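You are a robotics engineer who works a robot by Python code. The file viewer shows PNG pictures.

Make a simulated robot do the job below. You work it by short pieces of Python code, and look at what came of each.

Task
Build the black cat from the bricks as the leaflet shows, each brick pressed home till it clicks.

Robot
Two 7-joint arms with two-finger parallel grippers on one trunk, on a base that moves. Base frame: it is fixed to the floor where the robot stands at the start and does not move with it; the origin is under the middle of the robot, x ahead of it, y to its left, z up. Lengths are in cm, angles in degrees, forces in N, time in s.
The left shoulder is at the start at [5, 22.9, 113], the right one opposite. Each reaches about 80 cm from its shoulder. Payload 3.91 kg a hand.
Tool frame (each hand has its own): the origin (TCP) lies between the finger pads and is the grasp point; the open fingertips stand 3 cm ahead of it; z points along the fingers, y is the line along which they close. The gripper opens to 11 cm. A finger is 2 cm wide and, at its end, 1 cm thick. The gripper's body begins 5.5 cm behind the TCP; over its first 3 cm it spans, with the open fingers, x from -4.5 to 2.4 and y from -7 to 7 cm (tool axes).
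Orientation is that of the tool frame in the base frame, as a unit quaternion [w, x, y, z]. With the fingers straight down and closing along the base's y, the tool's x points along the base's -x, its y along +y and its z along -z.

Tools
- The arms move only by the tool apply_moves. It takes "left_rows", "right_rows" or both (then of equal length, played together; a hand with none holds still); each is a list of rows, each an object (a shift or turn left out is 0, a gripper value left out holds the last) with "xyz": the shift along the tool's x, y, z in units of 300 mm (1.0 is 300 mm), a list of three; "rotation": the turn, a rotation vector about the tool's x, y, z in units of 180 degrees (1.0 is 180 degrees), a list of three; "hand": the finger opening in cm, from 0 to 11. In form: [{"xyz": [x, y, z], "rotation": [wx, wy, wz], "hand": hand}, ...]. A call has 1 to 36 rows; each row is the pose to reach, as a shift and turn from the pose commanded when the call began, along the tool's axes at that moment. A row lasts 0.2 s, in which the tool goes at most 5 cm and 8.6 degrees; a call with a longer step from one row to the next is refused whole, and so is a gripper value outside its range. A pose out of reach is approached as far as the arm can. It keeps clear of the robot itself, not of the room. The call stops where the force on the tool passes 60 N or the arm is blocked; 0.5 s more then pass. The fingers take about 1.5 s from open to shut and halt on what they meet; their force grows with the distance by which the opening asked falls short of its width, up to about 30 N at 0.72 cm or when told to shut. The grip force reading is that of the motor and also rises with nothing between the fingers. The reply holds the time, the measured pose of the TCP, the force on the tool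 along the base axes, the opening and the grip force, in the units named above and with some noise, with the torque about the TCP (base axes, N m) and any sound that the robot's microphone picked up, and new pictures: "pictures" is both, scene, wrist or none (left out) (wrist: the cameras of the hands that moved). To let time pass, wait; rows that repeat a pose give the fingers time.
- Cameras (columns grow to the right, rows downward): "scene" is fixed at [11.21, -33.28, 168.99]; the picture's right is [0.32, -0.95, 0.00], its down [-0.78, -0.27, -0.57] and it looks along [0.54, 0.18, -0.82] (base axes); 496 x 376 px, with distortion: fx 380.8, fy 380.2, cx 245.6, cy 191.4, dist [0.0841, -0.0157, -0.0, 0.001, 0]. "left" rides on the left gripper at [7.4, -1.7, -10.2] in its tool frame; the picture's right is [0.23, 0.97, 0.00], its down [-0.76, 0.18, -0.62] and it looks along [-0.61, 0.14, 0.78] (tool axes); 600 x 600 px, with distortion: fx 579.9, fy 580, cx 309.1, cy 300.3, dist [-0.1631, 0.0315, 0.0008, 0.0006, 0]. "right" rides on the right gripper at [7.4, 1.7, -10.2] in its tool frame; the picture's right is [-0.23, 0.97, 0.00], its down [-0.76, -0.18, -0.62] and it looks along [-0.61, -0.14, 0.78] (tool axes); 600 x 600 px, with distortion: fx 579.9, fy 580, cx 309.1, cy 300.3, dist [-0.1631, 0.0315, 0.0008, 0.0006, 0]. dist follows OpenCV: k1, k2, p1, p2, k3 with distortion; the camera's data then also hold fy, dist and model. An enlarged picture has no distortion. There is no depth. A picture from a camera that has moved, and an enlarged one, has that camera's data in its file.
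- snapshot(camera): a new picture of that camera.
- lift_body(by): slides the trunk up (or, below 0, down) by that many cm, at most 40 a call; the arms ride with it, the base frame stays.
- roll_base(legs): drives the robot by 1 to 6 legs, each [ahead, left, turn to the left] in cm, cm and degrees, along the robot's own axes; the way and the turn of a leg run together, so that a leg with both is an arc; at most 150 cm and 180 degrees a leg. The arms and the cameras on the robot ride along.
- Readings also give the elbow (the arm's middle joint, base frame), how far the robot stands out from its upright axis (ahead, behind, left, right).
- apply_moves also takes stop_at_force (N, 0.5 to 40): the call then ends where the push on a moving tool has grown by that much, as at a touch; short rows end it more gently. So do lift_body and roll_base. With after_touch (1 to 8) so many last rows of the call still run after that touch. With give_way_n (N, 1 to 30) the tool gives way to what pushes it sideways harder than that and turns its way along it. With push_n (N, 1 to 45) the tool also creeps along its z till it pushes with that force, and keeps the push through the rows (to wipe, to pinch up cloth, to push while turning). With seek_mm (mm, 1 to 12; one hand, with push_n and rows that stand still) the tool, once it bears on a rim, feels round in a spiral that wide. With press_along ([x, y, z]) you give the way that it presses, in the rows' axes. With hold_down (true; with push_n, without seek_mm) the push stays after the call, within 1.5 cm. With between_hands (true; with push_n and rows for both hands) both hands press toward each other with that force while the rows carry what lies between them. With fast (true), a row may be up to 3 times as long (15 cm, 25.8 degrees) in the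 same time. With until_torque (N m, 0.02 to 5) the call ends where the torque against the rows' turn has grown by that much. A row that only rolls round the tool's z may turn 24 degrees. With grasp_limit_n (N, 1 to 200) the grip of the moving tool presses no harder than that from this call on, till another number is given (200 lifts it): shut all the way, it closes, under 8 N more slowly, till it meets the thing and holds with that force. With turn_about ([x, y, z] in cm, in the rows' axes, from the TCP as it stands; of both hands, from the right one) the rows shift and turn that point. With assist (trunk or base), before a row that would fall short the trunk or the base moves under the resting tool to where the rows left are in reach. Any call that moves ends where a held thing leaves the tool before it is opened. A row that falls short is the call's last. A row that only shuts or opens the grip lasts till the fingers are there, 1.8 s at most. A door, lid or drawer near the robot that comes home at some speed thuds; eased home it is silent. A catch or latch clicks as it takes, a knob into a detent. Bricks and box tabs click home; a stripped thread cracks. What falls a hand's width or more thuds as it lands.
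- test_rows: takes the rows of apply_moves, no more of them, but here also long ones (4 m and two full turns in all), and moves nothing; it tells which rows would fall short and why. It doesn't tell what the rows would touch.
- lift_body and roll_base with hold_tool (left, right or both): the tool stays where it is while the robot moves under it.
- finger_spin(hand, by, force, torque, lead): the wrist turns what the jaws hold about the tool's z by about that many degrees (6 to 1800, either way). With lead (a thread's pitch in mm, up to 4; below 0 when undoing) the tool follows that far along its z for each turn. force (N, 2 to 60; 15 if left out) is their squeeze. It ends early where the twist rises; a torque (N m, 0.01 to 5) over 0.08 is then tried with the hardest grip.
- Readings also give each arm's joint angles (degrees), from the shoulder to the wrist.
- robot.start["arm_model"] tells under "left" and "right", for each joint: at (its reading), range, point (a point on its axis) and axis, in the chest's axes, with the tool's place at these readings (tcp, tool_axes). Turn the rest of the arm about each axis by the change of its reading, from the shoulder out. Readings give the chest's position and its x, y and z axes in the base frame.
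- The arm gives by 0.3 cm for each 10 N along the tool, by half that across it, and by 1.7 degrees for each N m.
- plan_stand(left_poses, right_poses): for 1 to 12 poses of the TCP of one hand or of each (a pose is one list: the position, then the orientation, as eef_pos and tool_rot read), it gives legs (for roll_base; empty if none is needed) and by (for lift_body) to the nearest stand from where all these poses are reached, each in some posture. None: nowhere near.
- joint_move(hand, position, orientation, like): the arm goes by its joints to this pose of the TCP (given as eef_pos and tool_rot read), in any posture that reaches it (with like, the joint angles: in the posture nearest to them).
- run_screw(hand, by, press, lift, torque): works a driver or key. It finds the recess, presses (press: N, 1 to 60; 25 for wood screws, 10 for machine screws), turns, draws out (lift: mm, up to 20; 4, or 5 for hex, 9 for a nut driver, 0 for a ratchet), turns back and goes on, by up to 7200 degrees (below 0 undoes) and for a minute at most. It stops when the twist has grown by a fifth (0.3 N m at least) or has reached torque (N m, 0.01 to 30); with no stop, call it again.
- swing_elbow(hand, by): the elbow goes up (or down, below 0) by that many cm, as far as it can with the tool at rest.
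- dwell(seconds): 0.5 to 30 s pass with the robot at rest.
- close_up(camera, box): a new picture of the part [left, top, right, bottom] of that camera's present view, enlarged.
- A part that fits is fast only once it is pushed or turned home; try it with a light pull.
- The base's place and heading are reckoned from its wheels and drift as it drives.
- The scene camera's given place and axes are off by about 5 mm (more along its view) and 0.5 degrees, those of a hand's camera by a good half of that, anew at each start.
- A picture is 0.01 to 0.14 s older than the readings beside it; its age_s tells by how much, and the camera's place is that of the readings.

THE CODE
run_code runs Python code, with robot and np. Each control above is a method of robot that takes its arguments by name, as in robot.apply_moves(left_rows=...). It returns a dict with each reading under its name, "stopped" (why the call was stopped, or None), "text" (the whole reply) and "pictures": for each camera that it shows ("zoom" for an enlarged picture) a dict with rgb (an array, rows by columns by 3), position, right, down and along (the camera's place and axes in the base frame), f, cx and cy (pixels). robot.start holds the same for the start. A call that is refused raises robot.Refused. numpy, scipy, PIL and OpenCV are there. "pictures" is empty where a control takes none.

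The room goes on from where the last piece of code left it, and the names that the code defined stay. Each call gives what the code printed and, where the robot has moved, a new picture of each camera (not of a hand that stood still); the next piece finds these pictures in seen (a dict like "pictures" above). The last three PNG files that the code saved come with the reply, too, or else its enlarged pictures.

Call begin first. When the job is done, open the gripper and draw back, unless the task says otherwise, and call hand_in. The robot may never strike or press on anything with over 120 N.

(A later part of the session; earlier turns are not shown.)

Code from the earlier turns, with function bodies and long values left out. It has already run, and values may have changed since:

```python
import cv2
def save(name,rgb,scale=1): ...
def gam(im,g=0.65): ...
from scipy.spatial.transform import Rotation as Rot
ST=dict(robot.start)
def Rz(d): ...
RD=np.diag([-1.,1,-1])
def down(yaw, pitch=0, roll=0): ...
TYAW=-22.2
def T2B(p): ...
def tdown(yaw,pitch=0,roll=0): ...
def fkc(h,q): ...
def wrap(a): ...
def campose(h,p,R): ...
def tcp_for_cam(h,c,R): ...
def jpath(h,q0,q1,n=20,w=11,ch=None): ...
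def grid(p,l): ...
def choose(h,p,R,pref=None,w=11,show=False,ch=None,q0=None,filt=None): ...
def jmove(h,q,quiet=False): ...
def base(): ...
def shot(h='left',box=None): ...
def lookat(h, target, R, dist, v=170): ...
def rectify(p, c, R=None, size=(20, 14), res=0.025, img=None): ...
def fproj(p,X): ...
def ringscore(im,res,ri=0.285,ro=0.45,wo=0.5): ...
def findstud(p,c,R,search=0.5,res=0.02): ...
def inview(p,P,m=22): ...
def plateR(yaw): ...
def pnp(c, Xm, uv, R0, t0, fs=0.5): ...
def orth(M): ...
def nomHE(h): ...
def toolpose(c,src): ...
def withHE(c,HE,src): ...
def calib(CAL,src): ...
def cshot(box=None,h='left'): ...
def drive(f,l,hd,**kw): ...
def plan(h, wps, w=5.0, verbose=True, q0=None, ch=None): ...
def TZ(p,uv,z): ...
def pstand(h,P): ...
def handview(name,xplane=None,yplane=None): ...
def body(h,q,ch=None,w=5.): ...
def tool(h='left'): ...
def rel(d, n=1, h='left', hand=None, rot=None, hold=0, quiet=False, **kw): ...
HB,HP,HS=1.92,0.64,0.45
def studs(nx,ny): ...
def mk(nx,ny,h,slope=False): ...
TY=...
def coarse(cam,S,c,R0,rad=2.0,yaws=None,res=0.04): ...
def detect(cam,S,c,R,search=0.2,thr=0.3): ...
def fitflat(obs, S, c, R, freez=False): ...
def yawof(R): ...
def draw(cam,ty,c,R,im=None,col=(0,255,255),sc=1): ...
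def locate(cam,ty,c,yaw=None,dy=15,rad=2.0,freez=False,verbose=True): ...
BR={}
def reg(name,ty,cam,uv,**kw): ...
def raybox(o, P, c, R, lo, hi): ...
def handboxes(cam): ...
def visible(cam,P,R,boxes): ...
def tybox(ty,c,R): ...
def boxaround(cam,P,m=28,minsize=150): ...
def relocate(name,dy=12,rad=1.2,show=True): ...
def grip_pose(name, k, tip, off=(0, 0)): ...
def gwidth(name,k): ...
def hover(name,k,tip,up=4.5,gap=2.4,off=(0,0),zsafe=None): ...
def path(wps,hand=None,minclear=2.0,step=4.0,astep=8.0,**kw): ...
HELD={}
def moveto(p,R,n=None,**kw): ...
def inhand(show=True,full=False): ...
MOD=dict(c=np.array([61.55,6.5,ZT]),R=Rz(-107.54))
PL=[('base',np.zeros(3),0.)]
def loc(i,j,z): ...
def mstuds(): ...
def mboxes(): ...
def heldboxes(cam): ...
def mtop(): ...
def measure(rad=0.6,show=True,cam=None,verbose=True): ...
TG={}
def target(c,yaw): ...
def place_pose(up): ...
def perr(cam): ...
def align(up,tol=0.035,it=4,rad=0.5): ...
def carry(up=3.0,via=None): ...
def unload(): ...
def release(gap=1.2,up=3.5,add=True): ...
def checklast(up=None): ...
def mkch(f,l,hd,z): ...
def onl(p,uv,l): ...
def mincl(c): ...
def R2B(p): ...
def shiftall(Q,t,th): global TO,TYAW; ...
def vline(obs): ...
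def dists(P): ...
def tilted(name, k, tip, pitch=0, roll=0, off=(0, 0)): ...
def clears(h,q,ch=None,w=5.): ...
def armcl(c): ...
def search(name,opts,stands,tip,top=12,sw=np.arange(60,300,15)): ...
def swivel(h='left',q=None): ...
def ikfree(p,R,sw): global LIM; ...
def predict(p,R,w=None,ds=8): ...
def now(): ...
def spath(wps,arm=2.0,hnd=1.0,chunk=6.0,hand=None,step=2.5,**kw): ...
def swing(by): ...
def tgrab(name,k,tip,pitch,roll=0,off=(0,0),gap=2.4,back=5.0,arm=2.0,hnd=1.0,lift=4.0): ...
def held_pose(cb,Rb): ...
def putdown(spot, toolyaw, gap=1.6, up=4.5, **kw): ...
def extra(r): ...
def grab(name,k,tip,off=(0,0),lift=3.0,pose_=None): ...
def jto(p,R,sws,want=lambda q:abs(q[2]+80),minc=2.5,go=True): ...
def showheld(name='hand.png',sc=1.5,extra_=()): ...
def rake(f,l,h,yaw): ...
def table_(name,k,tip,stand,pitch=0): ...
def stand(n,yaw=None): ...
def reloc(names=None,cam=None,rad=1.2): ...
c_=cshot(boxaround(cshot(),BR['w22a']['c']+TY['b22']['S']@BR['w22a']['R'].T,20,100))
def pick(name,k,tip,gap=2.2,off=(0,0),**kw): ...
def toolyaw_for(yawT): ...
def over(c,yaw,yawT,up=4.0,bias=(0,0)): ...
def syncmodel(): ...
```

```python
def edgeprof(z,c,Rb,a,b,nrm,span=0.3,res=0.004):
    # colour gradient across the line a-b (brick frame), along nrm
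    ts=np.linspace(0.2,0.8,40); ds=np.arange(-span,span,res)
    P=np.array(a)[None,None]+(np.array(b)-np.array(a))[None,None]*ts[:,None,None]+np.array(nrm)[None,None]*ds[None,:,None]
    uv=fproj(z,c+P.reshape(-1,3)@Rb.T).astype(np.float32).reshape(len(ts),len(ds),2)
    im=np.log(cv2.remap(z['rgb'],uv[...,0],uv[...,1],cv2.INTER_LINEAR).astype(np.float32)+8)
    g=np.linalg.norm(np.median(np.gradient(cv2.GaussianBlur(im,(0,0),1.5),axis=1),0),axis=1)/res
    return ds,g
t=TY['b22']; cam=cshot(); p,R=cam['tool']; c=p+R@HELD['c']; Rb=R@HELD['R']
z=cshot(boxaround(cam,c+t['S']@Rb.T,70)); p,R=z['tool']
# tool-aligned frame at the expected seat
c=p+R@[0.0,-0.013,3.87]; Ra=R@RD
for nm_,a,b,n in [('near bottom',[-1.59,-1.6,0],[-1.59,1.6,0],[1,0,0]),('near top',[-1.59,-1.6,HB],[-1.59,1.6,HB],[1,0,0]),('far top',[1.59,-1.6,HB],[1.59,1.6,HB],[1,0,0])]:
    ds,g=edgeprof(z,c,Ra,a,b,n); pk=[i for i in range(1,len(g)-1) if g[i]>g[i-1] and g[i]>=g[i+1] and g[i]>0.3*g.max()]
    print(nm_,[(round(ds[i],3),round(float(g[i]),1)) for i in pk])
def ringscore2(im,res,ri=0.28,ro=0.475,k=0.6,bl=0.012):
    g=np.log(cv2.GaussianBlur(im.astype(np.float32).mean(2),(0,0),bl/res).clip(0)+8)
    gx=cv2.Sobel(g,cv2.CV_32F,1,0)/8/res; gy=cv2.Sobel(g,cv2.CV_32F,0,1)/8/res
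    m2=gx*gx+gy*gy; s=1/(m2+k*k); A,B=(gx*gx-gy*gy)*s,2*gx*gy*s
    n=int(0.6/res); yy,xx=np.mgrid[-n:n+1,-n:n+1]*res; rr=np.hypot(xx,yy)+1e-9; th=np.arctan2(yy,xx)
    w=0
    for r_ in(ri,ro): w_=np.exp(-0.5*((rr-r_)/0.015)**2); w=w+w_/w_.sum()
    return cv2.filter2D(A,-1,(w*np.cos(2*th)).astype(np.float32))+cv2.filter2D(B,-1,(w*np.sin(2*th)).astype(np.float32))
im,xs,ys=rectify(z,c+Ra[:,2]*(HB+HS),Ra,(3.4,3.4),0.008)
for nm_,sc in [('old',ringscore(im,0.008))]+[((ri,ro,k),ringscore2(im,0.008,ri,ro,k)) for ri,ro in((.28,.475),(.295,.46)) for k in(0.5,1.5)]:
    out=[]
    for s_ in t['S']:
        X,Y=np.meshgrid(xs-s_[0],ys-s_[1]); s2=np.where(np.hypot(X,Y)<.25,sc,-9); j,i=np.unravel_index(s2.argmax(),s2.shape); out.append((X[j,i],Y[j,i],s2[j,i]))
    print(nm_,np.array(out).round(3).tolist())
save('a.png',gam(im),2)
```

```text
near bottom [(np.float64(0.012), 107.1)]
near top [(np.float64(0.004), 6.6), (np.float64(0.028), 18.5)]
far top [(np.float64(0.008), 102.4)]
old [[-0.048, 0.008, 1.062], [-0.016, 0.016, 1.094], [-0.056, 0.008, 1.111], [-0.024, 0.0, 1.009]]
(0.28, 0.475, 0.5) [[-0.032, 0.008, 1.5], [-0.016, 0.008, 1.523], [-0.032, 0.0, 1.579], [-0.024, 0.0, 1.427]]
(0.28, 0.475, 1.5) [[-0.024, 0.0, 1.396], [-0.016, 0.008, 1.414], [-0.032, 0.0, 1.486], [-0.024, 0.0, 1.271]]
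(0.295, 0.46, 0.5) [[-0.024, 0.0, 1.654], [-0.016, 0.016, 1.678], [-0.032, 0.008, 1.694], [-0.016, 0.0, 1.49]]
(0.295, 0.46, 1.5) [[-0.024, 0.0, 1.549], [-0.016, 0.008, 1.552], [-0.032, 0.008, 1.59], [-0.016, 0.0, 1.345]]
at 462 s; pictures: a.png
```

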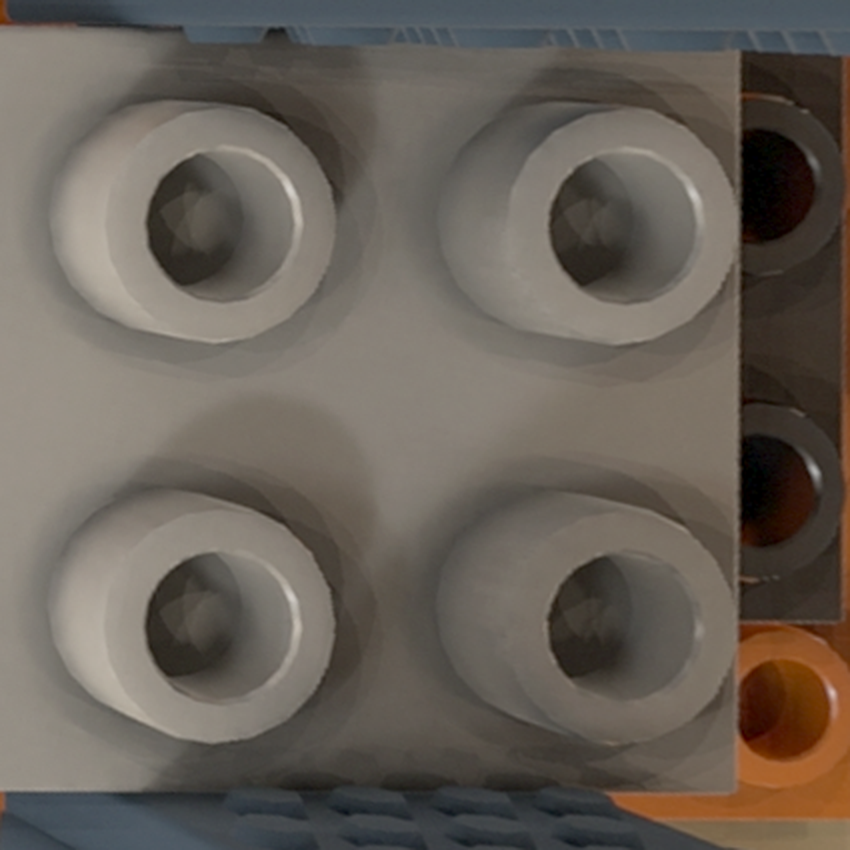

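```python
_fs=findstud
def findstud(p,c,R,search=0.5,res=0.02):
    P,uv,s=_fs(p,c,R,search,res)
    if p['f']/np.linalg.norm(P-p['position'])>65:
        r2=0.01; im,xs,ys=rectify(p,P,R,size=(1.6,1.6),res=r2); sc=ringscore2(im,r2,0.295,0.46,1.0); X,Y=np.meshgrid(xs,ys)
        j,i=np.unravel_index(np.where(np.hypot(X,Y)<=0.1,sc,-9).argmax(),sc.shape)
        def sub(a,b,c_):
            d=a-2*b+c_; return 0 if d>=0 else float(np.clip(0.5*(a-c_)/d,-1,1))
        P=P+(xs[i]+r2*sub(*sc[j,i-1:i+2]))*R[:,0]+(ys[j]+r2*sub(*sc[j-1:j+2,i]))*R[:,1]; uv=fproj(p,P)[0]
    return P,uv,s
inhand()
def align(up,bias=(0,0),tol=0.045,it=4,rad=0.5):
    b=np.array([bias[0],bias[1],up])
    for k in range(it+1):
        cam=measure(rad=rad,verbose=False); d,rv=perr(cam); print('  off',d.round(3),'rot',rv.round(2),'F',ST['left_force'])
        if (np.abs((d-b)[:2]).max()<tol and abs(d[2]-up)<0.15 and np.abs(rv).max()<0.35) or k==it: break
        p,R=cam['tool']; pt,Rt=place_pose(up); pt=pt+MOD['R']@[bias[0],bias[1],0]; rvb=Rot.from_matrix(Rt@R.T).as_rotvec(degrees=True)
        r=rel(pt-p,max(1,int(np.ceil(np.linalg.norm(pt-p)/0.5))),rot=rvb,hold=1,quiet=True,**({'stop_at_force':3} if pt[2]<p[2]-.3 else {}))
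        assert not r['stopped'],r['stopped']
    return d,rv
def press(fmax,n=16):
    r=rel([0,0,-0.8],8,stop_at_force=3,quiet=True); cam=measure(rad=0.3,verbose=False); print('touch',perr(cam)[0].round(3)); log=[]; click='click' in r['text']
    for k in range(n):
        if click: break
        r=rel([0,0,-0.18],1,hold=1,quiet=True); log.append((round(float(tool()[0][2]),2),r['left_force'][2])); click='click' in r['text']
        if r['stopped'] or r['left_force'][2]>fmax: break
    if click and ST['left_force'][2]<38:
        r=rel([0,0,-0.15],1,hold=1,quiet=True); log.append((round(float(tool()[0][2]),2),r['left_force'][2]))
    print(log,'F',ST['left_force'],'CLICK' if click else 'no click'); 
    cam=measure(rad=0.3,verbose=False); print('now',*perr(cam)); return click
align(2.7,(0,-0.13),tol=0.07); align(0.8,(0,-0.13),tol=0.1,it=1); align(0.75,(0,-0.02))
press(24)
```

```text
in hand [ 0.035 -0.005  3.853] yaw 90.16 n 4 score 1.04 err 0.64 6dof tilt [0.885 0.284] c [-0.038 -0.013  3.905] e 0.33
  off [ 0.046 -0.042  3.56 ] rot [0.09 0.08 0.02] F [-0.6, -0.1, 0.3]
  off [-0.012 -0.082  2.62 ] rot [0.09 0.1  0.06] F [-0.2, 0.4, 0.4]
  off [-0.012 -0.082  2.62 ] rot [0.09 0.1  0.06] F [-0.2, 0.4, 0.4]
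  off [-0.06  -0.126  0.809] rot [-0.31 -0.18 -0.44] F [-0.6, -0.1, -0.7]
  off [-0.06  -0.126  0.808] rot [-0.31 -0.18 -0.44] F [-0.6, -0.1, -0.7]
  off [ 0.021 -0.082  0.784] rot [0.11 0.05 0.06] F [0.9, 0.6, -0.3]
  off [-0.029  0.033  0.69 ] rot [0.16 0.05 0.07] F [0.5, -0.2, 0.5]
  off [ 0.028 -0.074  0.778] rot [0.06 0.05 0.03] F [0.9, 0.4, -1.1]
  off [-0.042  0.063  0.693] rot [-0.31 -0.26  0.  ] F [-0.6, 0.3, -0.7]
touch [-0.009  0.026  0.293]
  >> heard: click
[(80.74, 2.3), (80.79, 8.5), (80.75, 10.6), (80.53, 10.5), (80.45, 14.5), (80.39, 19.8)] F [1.5, 3.0, 19.8] CLICK
now [-0.005  0.024 -0.036] [-0.198 -0.097 -0.069]
at 472 s; pictures: scene, left, hand.png, model.png
```

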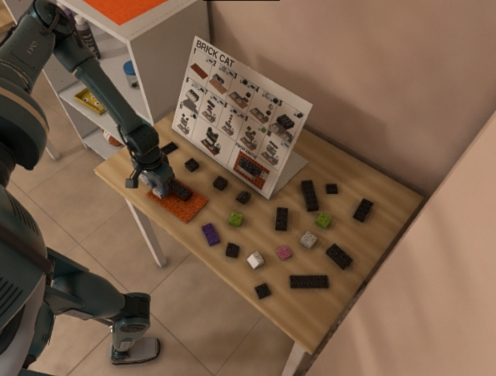

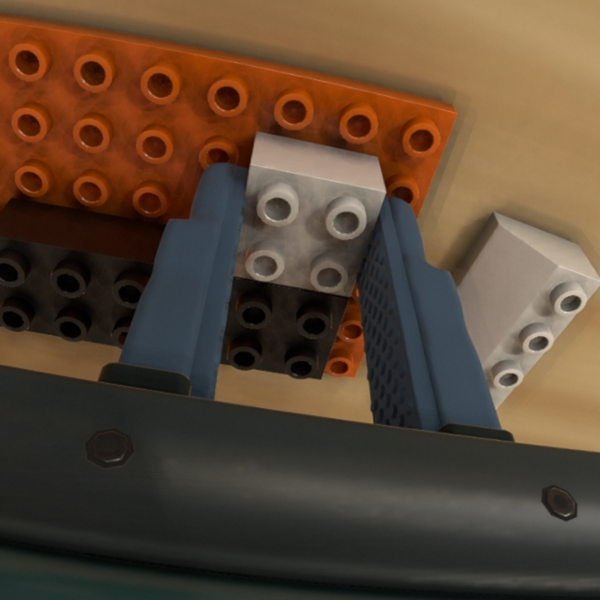

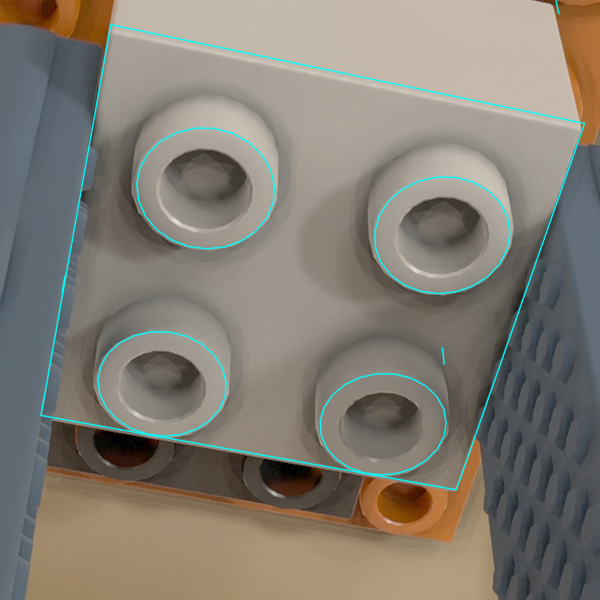

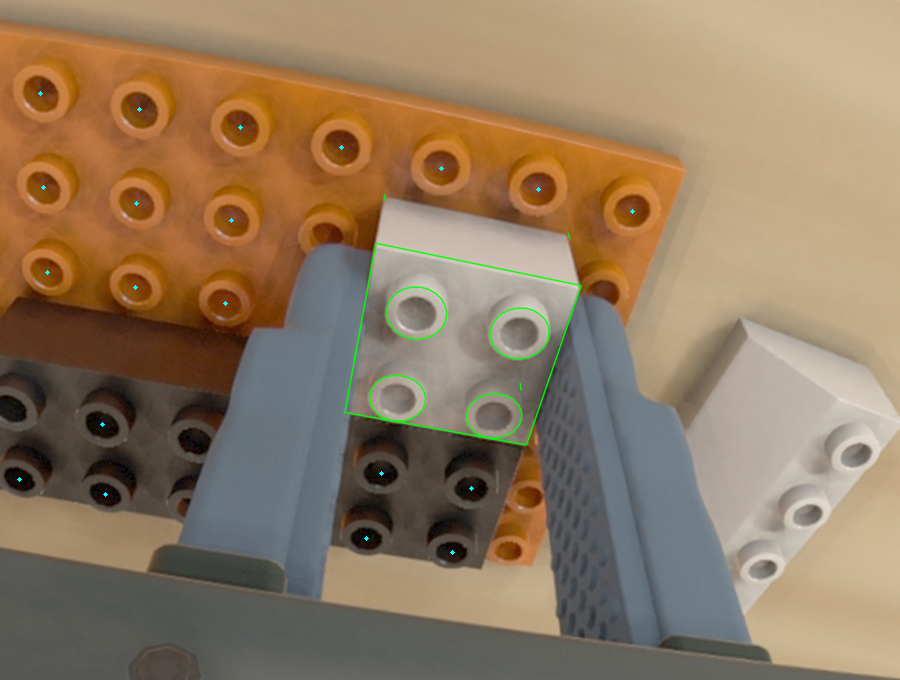

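```python
def align(up,bias=(0,0),tol=0.055,it=3,rad=0.5):
    b=np.array([bias[0],bias[1],up])
    for k in range(it+1):
        cam=measure(rad=rad,verbose=False); d,rv=perr(cam); print('  off',d.round(3),'rot',rv.round(2),'F',ST['left_force'])
        if (np.abs((d-b)[:2]).max()<tol and abs(d[2]-up)<0.2 and np.abs(rv).max()<0.5) or k==it: break
        p,R=cam['tool']; pt,Rt=place_pose(up); pt=pt+MOD['R']@[bias[0],bias[1],0]; rvb=Rot.from_matrix(Rt@R.T).as_rotvec(degrees=True)
        dd=pt-p; m=np.linalg.norm(dd[:2]); dd[:2]*=max(0.5,(m-0.05)/m); rvb*=max(0.5,1-0.3/np.linalg.norm(rvb))
        if abs(dd[2])<0.15: dd[2]=0
        r=rel(dd,max(1,int(np.ceil(np.linalg.norm(dd)/0.5))),rot=rvb,hold=1,quiet=True,**({'stop_at_force':3} if dd[2]<-.3 else {}))
        assert not r['stopped'],r['stopped']
    return d,rv
def unload():
    for k in range(4):
        F=ST['left_force'][2]
        if F<4.5: break
        rel([0,0,min(1.3,(F-2)*0.035)],2,hold=1,quiet=True)
def release(gap=1.0,up=3.5,add=True):
    unload(); w=ST['left_gripper_width']+gap
    rel([0,0,0],hand=w,quiet=True)
    if add: PL.append((TG['ty'],TG['c'].copy(),TG['yaw'])); BR.pop(HELD['name'],None)
    HELD.clear(); rel([0,0,up],3,quiet=True)
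release(); checklast()
stand('M',0); reloc()
pick('w22a',0,0.72)
stand('B',4.7); syncmodel()
over(loc(5.5,1.5,HP),0,4.7,up=3.4,bias=(0,-0.13))
```

```text
model [61.691  6.781 76.02 ] yaw -106.69 shift [-0.03 -0.04  0.03] n 25 / 25 score 1.13 err med 0.16 max 0.39
last piece off [-0.015  0.026 -0.03 ] yaw 0.02 n 4 err 0.08
T [ 6.56 52.45 89.23] sw 99 q [4.9, 83.8, -37.1, 130.9, -117.2, 70.9, -86.8] {} F [-0.1, 0.3, 0.2]
base [-30.644  30.368 -45.104] None
greenA [-0.01 -0.08] -0.0 | slopeA [-0.02 -0.08] 0.7 => drift [-0.02 -0.08] turn 0.10
tool yawT 0
T [21.85 17.27 84.2 ] sw 61 q [35.5, 41.0, -46.0, 88.8, -128.2, 90.2, -102.5] {} F [0.1, 0.2, -0.3]
w22a T [22.64 17.29 76.  ] yawT -0.1 moved [-0.07  0.11  0.  ] n 4 / 4 score 1.16 err max 0.10
z 79.64 F [-0.2, -0.1, 0.6] M [0.0, 0.04, 0.0] w 3.07 g 29.6 None
expected [0.083 0.116 3.64 ] yaw -0.12
z 83.38 F [0.5, 0.1, 0.4] M [-0.01, -0.01, -0.02] w 3.07 g 30.4 None
in hand [ 0.117 -0.002  3.764] yaw 0.06 n 4 score 0.99 err 0.93 6dof tilt [ 0.827 -0.044] c [0.026 0.    3.833] e 0.55
T [12.49 35.86 89.06] sw 101 q [2.4, 84.7, -35.3, 131.3, -117.3, 69.6, -82.0] {} F [-0.7, -0.4, -0.5]
base [-36.     47.344 -45.009] None
model [61.655  6.753 75.934] yaw -106.65 shift [ 0.01  0.06 -0.09] n 35 / 35 score 1.18 err med 0.09 max 0.27
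T [ 7.25 52.26 89.11] sw 101 q [2.6, 84.7, -35.3, 130.9, -116.9, 69.6, -82.6] {} F [0.3, -0.7, 0.6]
model [61.634  6.8   76.035] yaw -106.69 shift [-0.02  0.05  0.1 ] n 35 / 35 score 1.19 err med 0.08 max 0.28
model [61.663  6.773 76.015] yaw -106.71 shift [ 0.03 -0.03 -0.02] n 28 / 28 score 1.17 err med 0.12 max 0.30
(array([-0.06 , -0.026,  3.636]), array([ 0.477, -0.034,  0.03 ]))
at 495 s; pictures: scene, right, left, loc.png, hand.png, model.png
```

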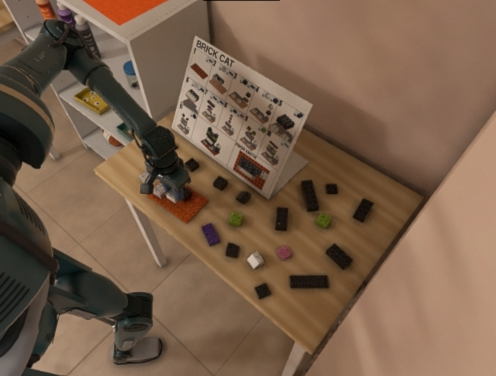

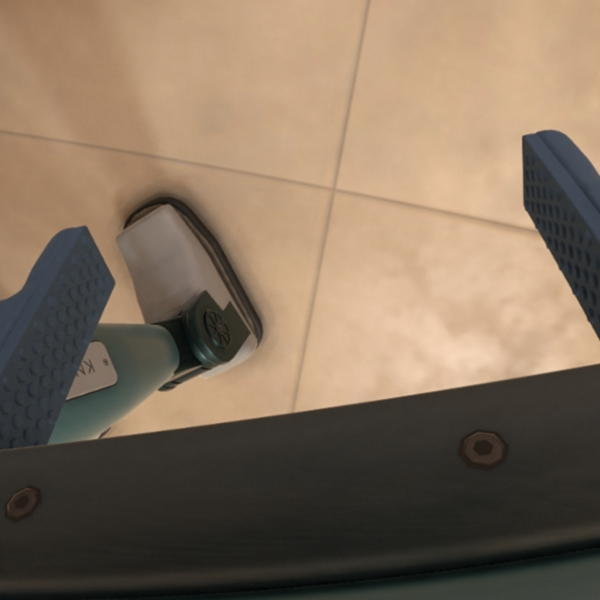

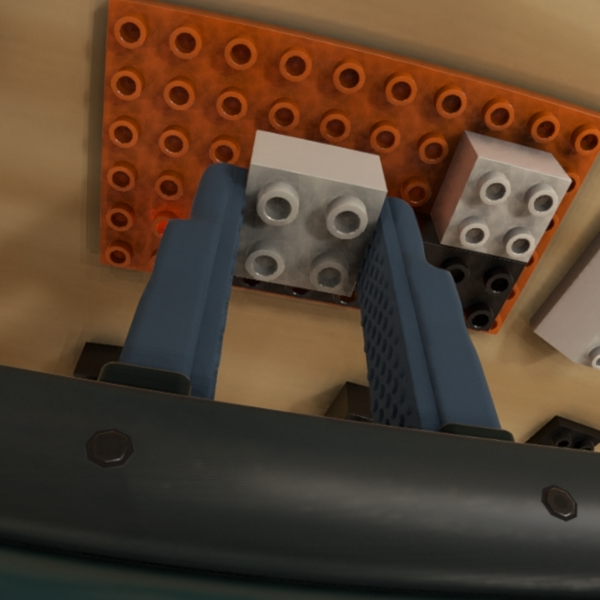

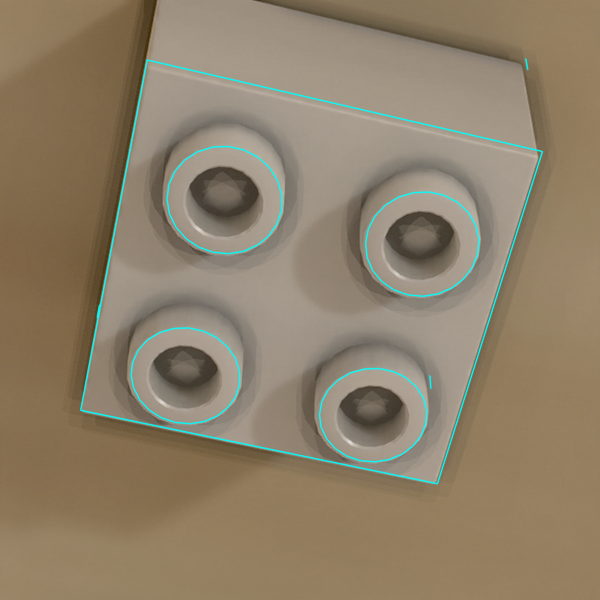

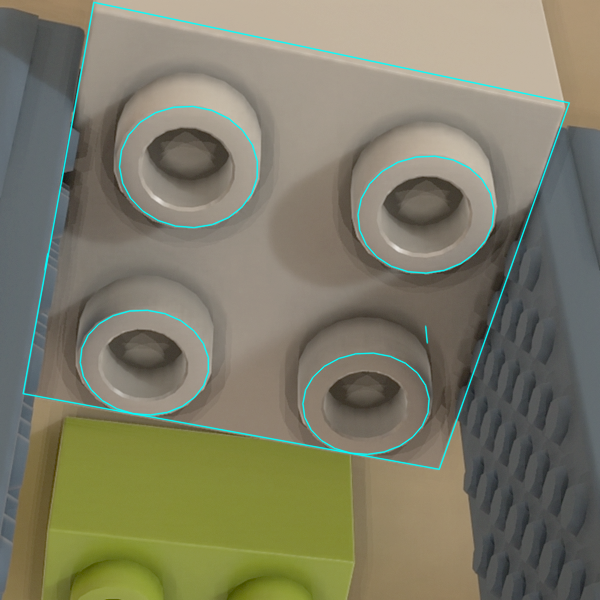

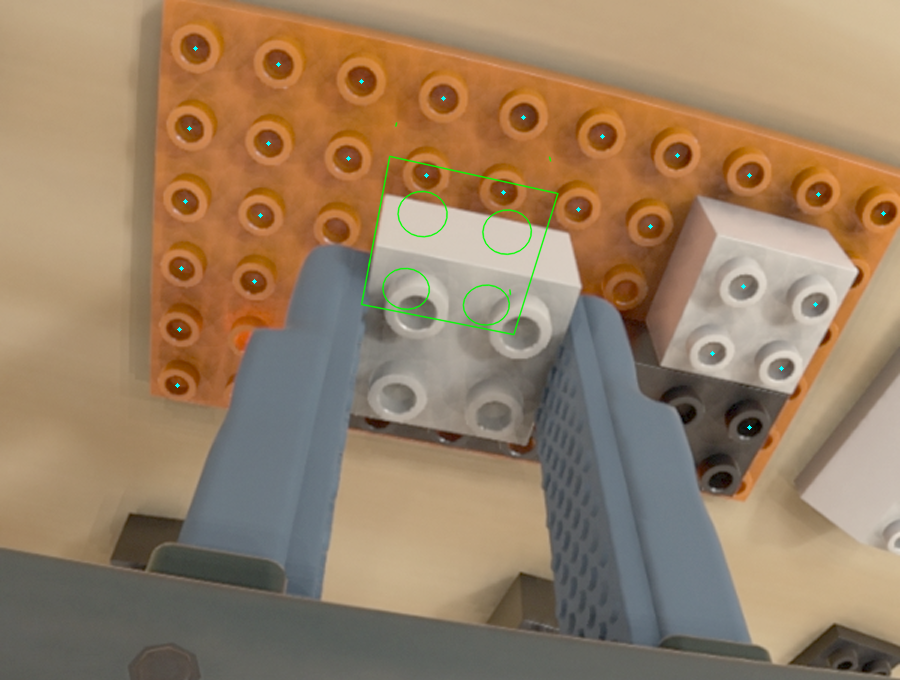

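```python
def seat(bias=(0,0),h=None,fmax=24):
    if any(bias):
        align(h or 2.7,bias,tol=0.08); align(0.8,bias,tol=0.1,it=1); align(0.75,(bias[0]*0.15,bias[1]*0.15))
    else: align(0.8)
    return press(fmax)
assert seat((0,-0.15))
release(); checklast()
pick('p23',2,0.28)
over(loc(8,3.5,HP),0,94.7,up=3.4,bias=(0.15,0))
```

```text
off [-0.06  -0.026  3.636] rot [ 0.48 -0.03  0.03] F [0.1, 0.3, -0.1]
  off [ 0.065 -0.122  2.651] rot [ 0.46 -0.06  0.04] F [-0.4, -0.1, 0.0]
  off [ 0.065 -0.122  2.651] rot [ 0.46 -0.06  0.04] F [-0.4, -0.1, 0.0]
  off [ 0.047 -0.135  0.818] rot [ 0.05 -0.31  0.03] F [0.1, 0.1, 1.0]
  off [ 0.047 -0.135  0.818] rot [ 0.05 -0.31  0.03] F [0.1, 0.1, 1.0]
  off [ 0.062 -0.144  0.817] rot [-0.27  0.04  0.02] F [-0.4, -0.3, -0.3]
  off [-0.009 -0.039  0.819] rot [-0.29  0.05  0.02] F [0.5, 0.0, 0.2]
touch [-0.014  0.021  0.325]
  >> heard: click
[(80.67, 2.5), (80.66, 7.5), (80.69, 10.2), (80.37, 9.1), (80.33, 14.3), (80.38, 18.2)] F [-1.5, 4.3, 18.2] CLICK
now [-0.009  0.024 -0.02 ] [-0.12   0.179 -0.143]
model [61.601  6.739 75.912] yaw -106.55 shift [-0.06 -0.03 -0.1 ] n 27 / 27 score 1.16 err med 0.10 max 0.52
last piece off [-0.003  0.015  0.003] yaw 0.03 n 4 err 0.12
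tool yawT -8
T [18.74 69.88 83.84] sw 144 q [-7.1, 103.0, -51.3, 101.0, -83.1, 30.5, -141.7] {} F [0.5, 0.5, -0.8]
p23 T [19.72 69.83 76.  ] yawT 172.2 moved [-0.03  0.08  0.  ] n 6 / 6 score 1.20 err max 0.05
z 79.29 F [-0.3, -0.1, 0.4] M [-0.02, 0.0, 0.02] w 3.06 g 30.4 None
expected [ 0.117 -0.068  3.286] yaw -180.00
z 82.82 F [-0.2, -0.3, -0.1] M [0.0, 0.0, -0.02] w 3.06 g 29.8 None
in hand [ 0.081 -0.019  3.338] yaw -179.88 n 6 score 1.10 err 0.22 6dof tilt [ 0.472 -0.152] c [ 0.066 -0.014  3.357] e 0.17
T [10.66 48.67 83.89] sw 84 q [5.9, 66.9, -34.0, 116.3, -123.3, 77.8, -2.0] {} F [-0.3, -0.2, 0.2]
model [61.741  6.813 75.965] yaw -106.43 shift [0.14 0.07 0.05] n 11 / 11 score 1.25 err med 0.07 max 0.10
model [61.673  6.759 76.001] yaw -106.49 shift [-0.07 -0.05  0.04] n 14 / 14 score 1.23 err med 0.09 max 0.30
(array([0.054, 0.013, 3.275]), array([ 0.525, -0.105, -0.229]))
at 521 s; pictures: scene, left, loc.png, hand.png, model.png
```

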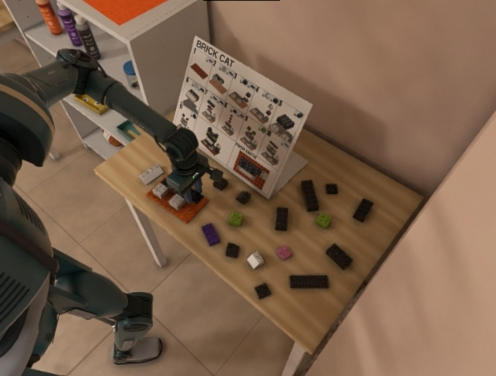

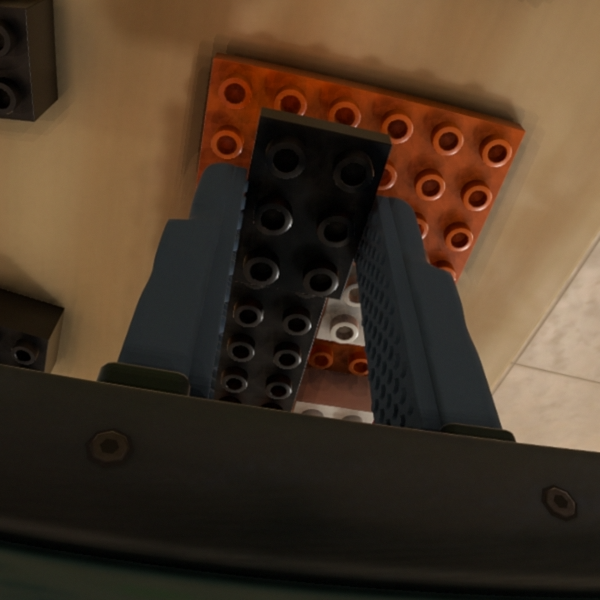

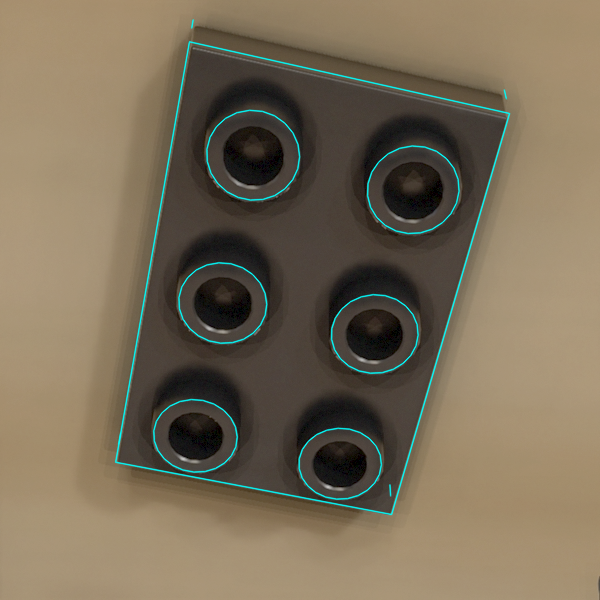

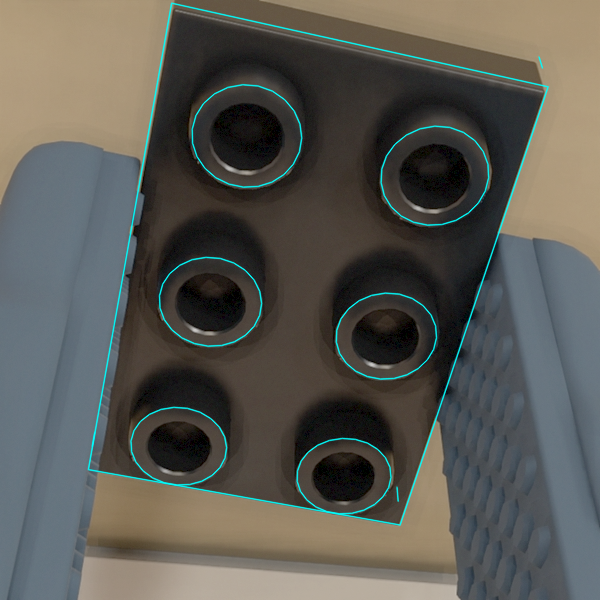

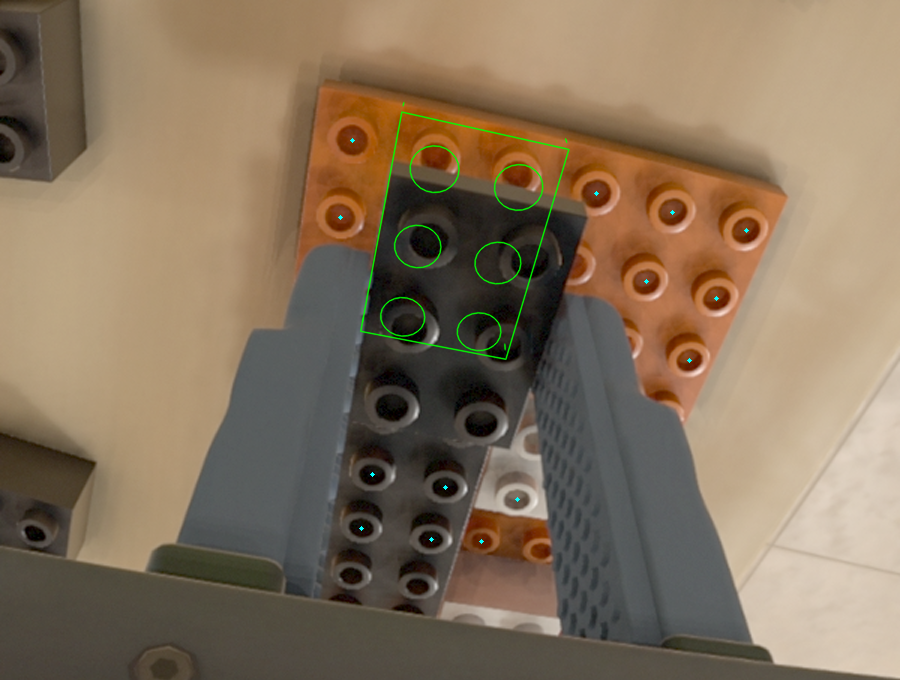

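```python
ok=seat((0.15,0),fmax=24); inhand()
```

```text
off [0.054 0.013 3.275] rot [ 0.53 -0.11 -0.23] F [0.2, -0.1, 0.0]
  off [0.135 0.124 2.775] rot [-0.16  0.    0.33] F [-0.2, -0.5, -0.2]
  off [ 0.128 -0.038  2.776] rot [-0.19  0.01  0.3 ] F [0.5, 0.7, -0.7]
  off [ 0.129 -0.038  2.775] rot [-0.19  0.01  0.28] F [0.5, 0.7, -0.7]
  off [0.217 0.066 0.782] rot [-0.1  -0.01 -0.22] F [0.9, -0.1, -0.1]
  off [0.217 0.066 0.783] rot [-0.1  -0.01 -0.22] F [0.9, -0.1, -0.1]
  off [-0.025  0.003  0.762] rot [-0.12  0.02 -0.18] F [0.6, 0.4, 0.5]
touch [ 0.004 -0.     0.347]
[(80.3, 5.6), (80.29, 7.5), (80.34, 12.4), (80.24, 17.4), (80.07, 18.5), (80.05, 19.8), (80.0, 24.9)] F [-2.4, 5.3, 24.9] no click
now [0.007 0.005 0.103] [-0.013  0.112  0.023]
in hand [ 0.081 -0.013  3.345] yaw -179.86 n 6 score 1.25 err 0.22 6dof tilt [0.335 0.014] c [ 0.075 -0.013  3.352] e 0.20
at 530 s; pictures: scene, left, model.png, hand.png
```

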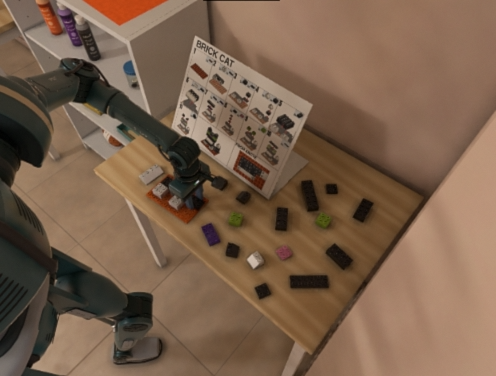

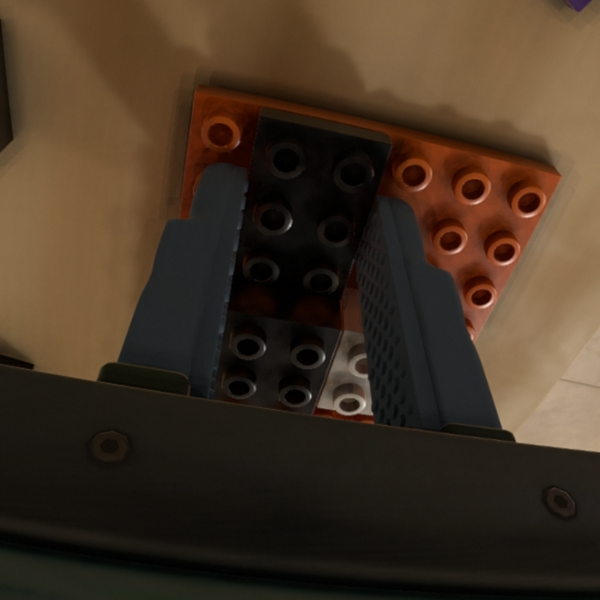

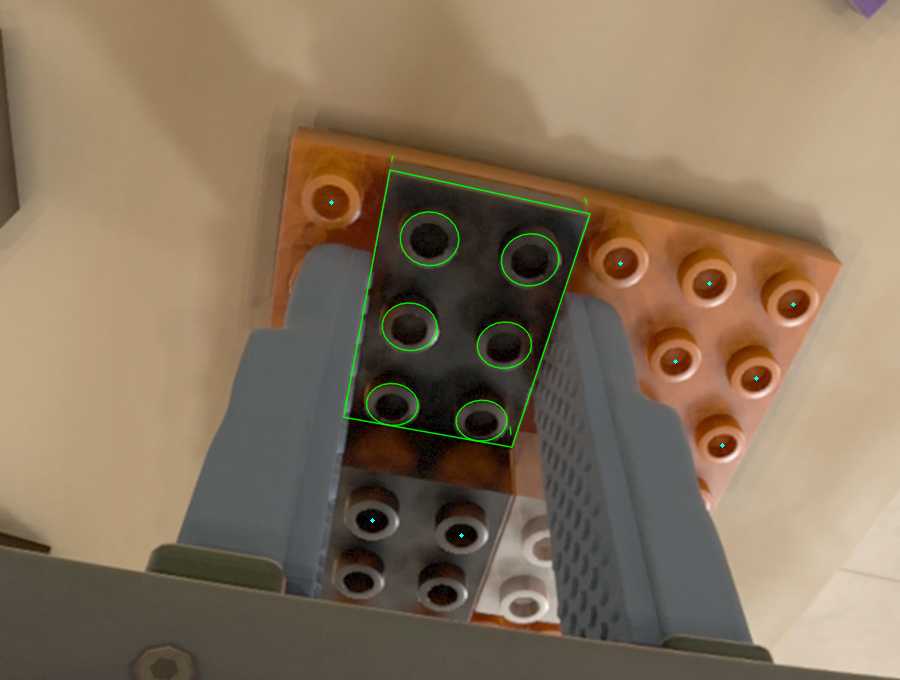

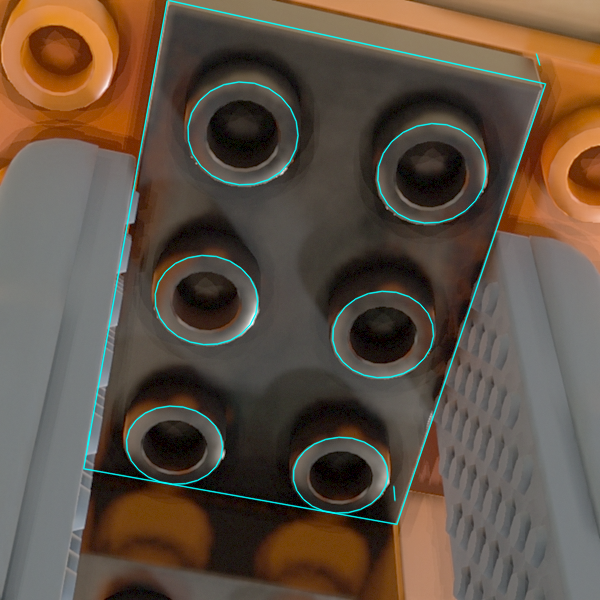

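```python
def toppress(c,fmax,w=0.5,R=None):
    # c: point on the stud tops, model frame
    p0,R0=tool(); R=R0 if R is None else R; R=down(yawof(R@RD)); P=MOD['c']+MOD['R']@np.array(c)+[0,0,3.0]
    assert p0[2]>P[2]+0.4
    rel([0,0,0],hand=w,quiet=True); moveto(np.r_[P[:2],p0[2]],R,quiet=True); moveto(P+[0,0,0.6],R,quiet=True)
    r=rel([0,0,-1.1],10,stop_at_force=3,quiet=True); print('touch at %.2f'%(tool()[0][2]-P[2])); log=[]; click='click' in r['text']
    for k in range(16):
        if click: break
        r=rel([0,0,-0.18],1,hold=1,quiet=True); log.append((round(float(tool()[0][2]),2),r['left_force'][2])); click='click' in r['text']
        if r['stopped'] or r['left_force'][2]>fmax: break
    if click and ST['left_force'][2]<38:
        r=rel([0,0,-0.15],1,hold=1,quiet=True); log.append((round(float(tool()[0][2]),2),r['left_force'][2]))
    print(log,'CLICK' if click else 'no click'); unload(); rel([0,0,3],2,quiet=True); rel([0,0,0],hand=5,quiet=True); return click
release(up=2.0)
toppress(loc(8,3.5,HP+HP+HS),28); checklast()
```

```text
touch at 0.08
  >> heard: click
[(80.78, 4.9), (80.8, 9.0), (80.75, 12.3), (80.66, 15.5), (80.65, 19.6)] CLICK
model [61.691  6.686 75.922] yaw -106.73 shift [ 0.03 -0.02 -0.04] n 22 / 22 score 1.26 err med 0.10 max 0.42
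last piece off [ 0.008 -0.003  0.019] yaw -0.02 n 6 err 0.08
at 541 s; pictures: scene, left, check.png
```

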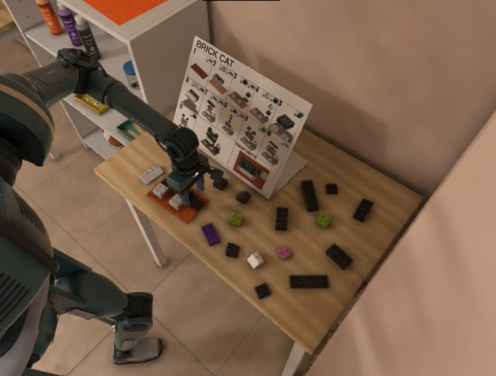

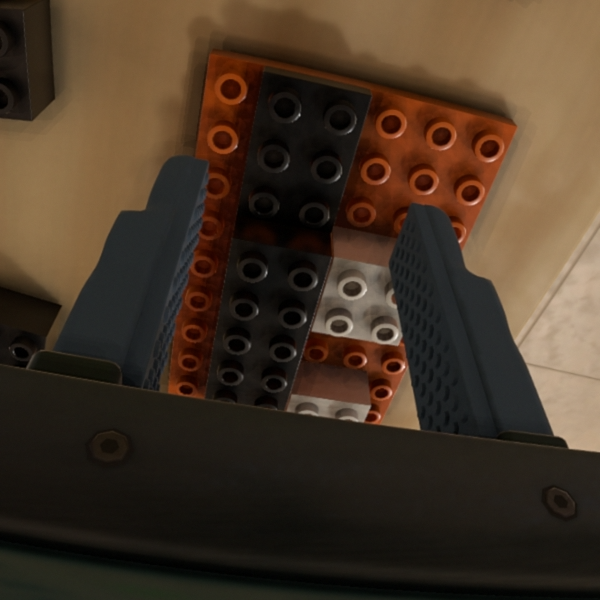

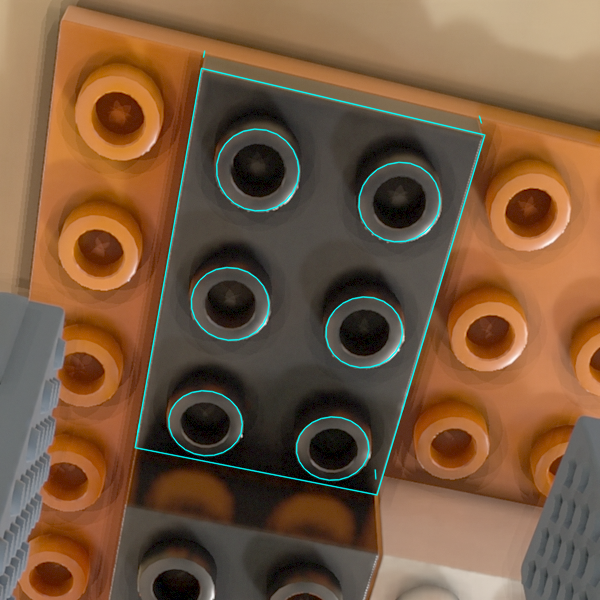

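```python
pick('b22b',-1,0.5)
over(loc(8.5,3.5,2*HP),0,94.7,up=3.0)
assert abs(perr(cshot())[0][:2]).max()<0.35
assert seat()
release(); checklast()
```

```text
tool yawT 9
T [19.29 47.74 83.98] sw 85 q [23.2, 66.0, -44.1, 99.0, -115.4, 75.9, -100.4] {} F [-0.2, 0.4, 0.1]
b22b T [20.46 47.93 76.  ] yawT 98.7 moved [0.01 0.06 0.  ] n 4 / 4 score 1.18 err max 0.12
z 79.53 F [0.0, -0.2, 0.3] M [-0.02, -0.02, 0.02] w 3.03 g 29.8 None
expected [0.061 0.006 3.535] yaw 90.06
z 83.22 F [0.2, 0.2, 0.6] M [0.01, 0.0, 0.05] w 3.03 g 29.5 None
in hand [-0.05  -0.007  3.584] yaw 89.86 n 4 score 1.04 err 0.30 6dof tilt [ 0.677 -0.06 ] c [-0.105 -0.006  3.622] e 0.15
T [10.87 47.62 83.94] sw 81 q [8.5, 64.8, -35.6, 115.4, -124.8, 79.5, -1.5] {} F [-1.4, 0.3, -0.1]
model [61.63   6.633 76.046] yaw -106.67 shift [-0.06 -0.05  0.12] n 12 / 12 score 1.25 err med 0.08 max 0.39
model [61.617  6.669 75.955] yaw -106.69 shift [-0.01  0.04 -0.09] n 11 / 11 score 1.24 err med 0.04 max 0.33
(array([ 0.065, -0.061,  3.065]), array([-0.278, -0.043, -0.144]))
  off [ 0.065 -0.061  3.065] rot [-0.28 -0.04 -0.14] F [0.2, 0.0, 0.2]
  off [0.011 0.077 0.743] rot [ 0.41 -0.01 -0.1 ] F [0.1, -0.7, -0.8]
  off [0.008 0.03  0.743] rot [-0.03 -0.1   0.2 ] F [-1.4, 0.1, -0.2]
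touch [-0.008 -0.098  0.295]
  >> heard: click
[(81.25, 2.5), (81.21, 5.3), (81.1, 7.9), (80.85, 8.7), (80.78, 13.1), (80.78, 14.6)] F [0.6, 4.0, 14.6] CLICK
now [-0.074 -0.045 -0.117] [0.006 0.079 0.273]
model [61.662  6.575 75.952] yaw -106.49 shift [-0.06 -0.01 -0.14] n 15 / 15 score 1.25 err med 0.08 max 0.45
last piece off [ 0.012 -0.001  0.016] yaw 0.17 n 4 err 0.10
at 568 s; pictures: scene, left, hand.png, model.png, check.png
```

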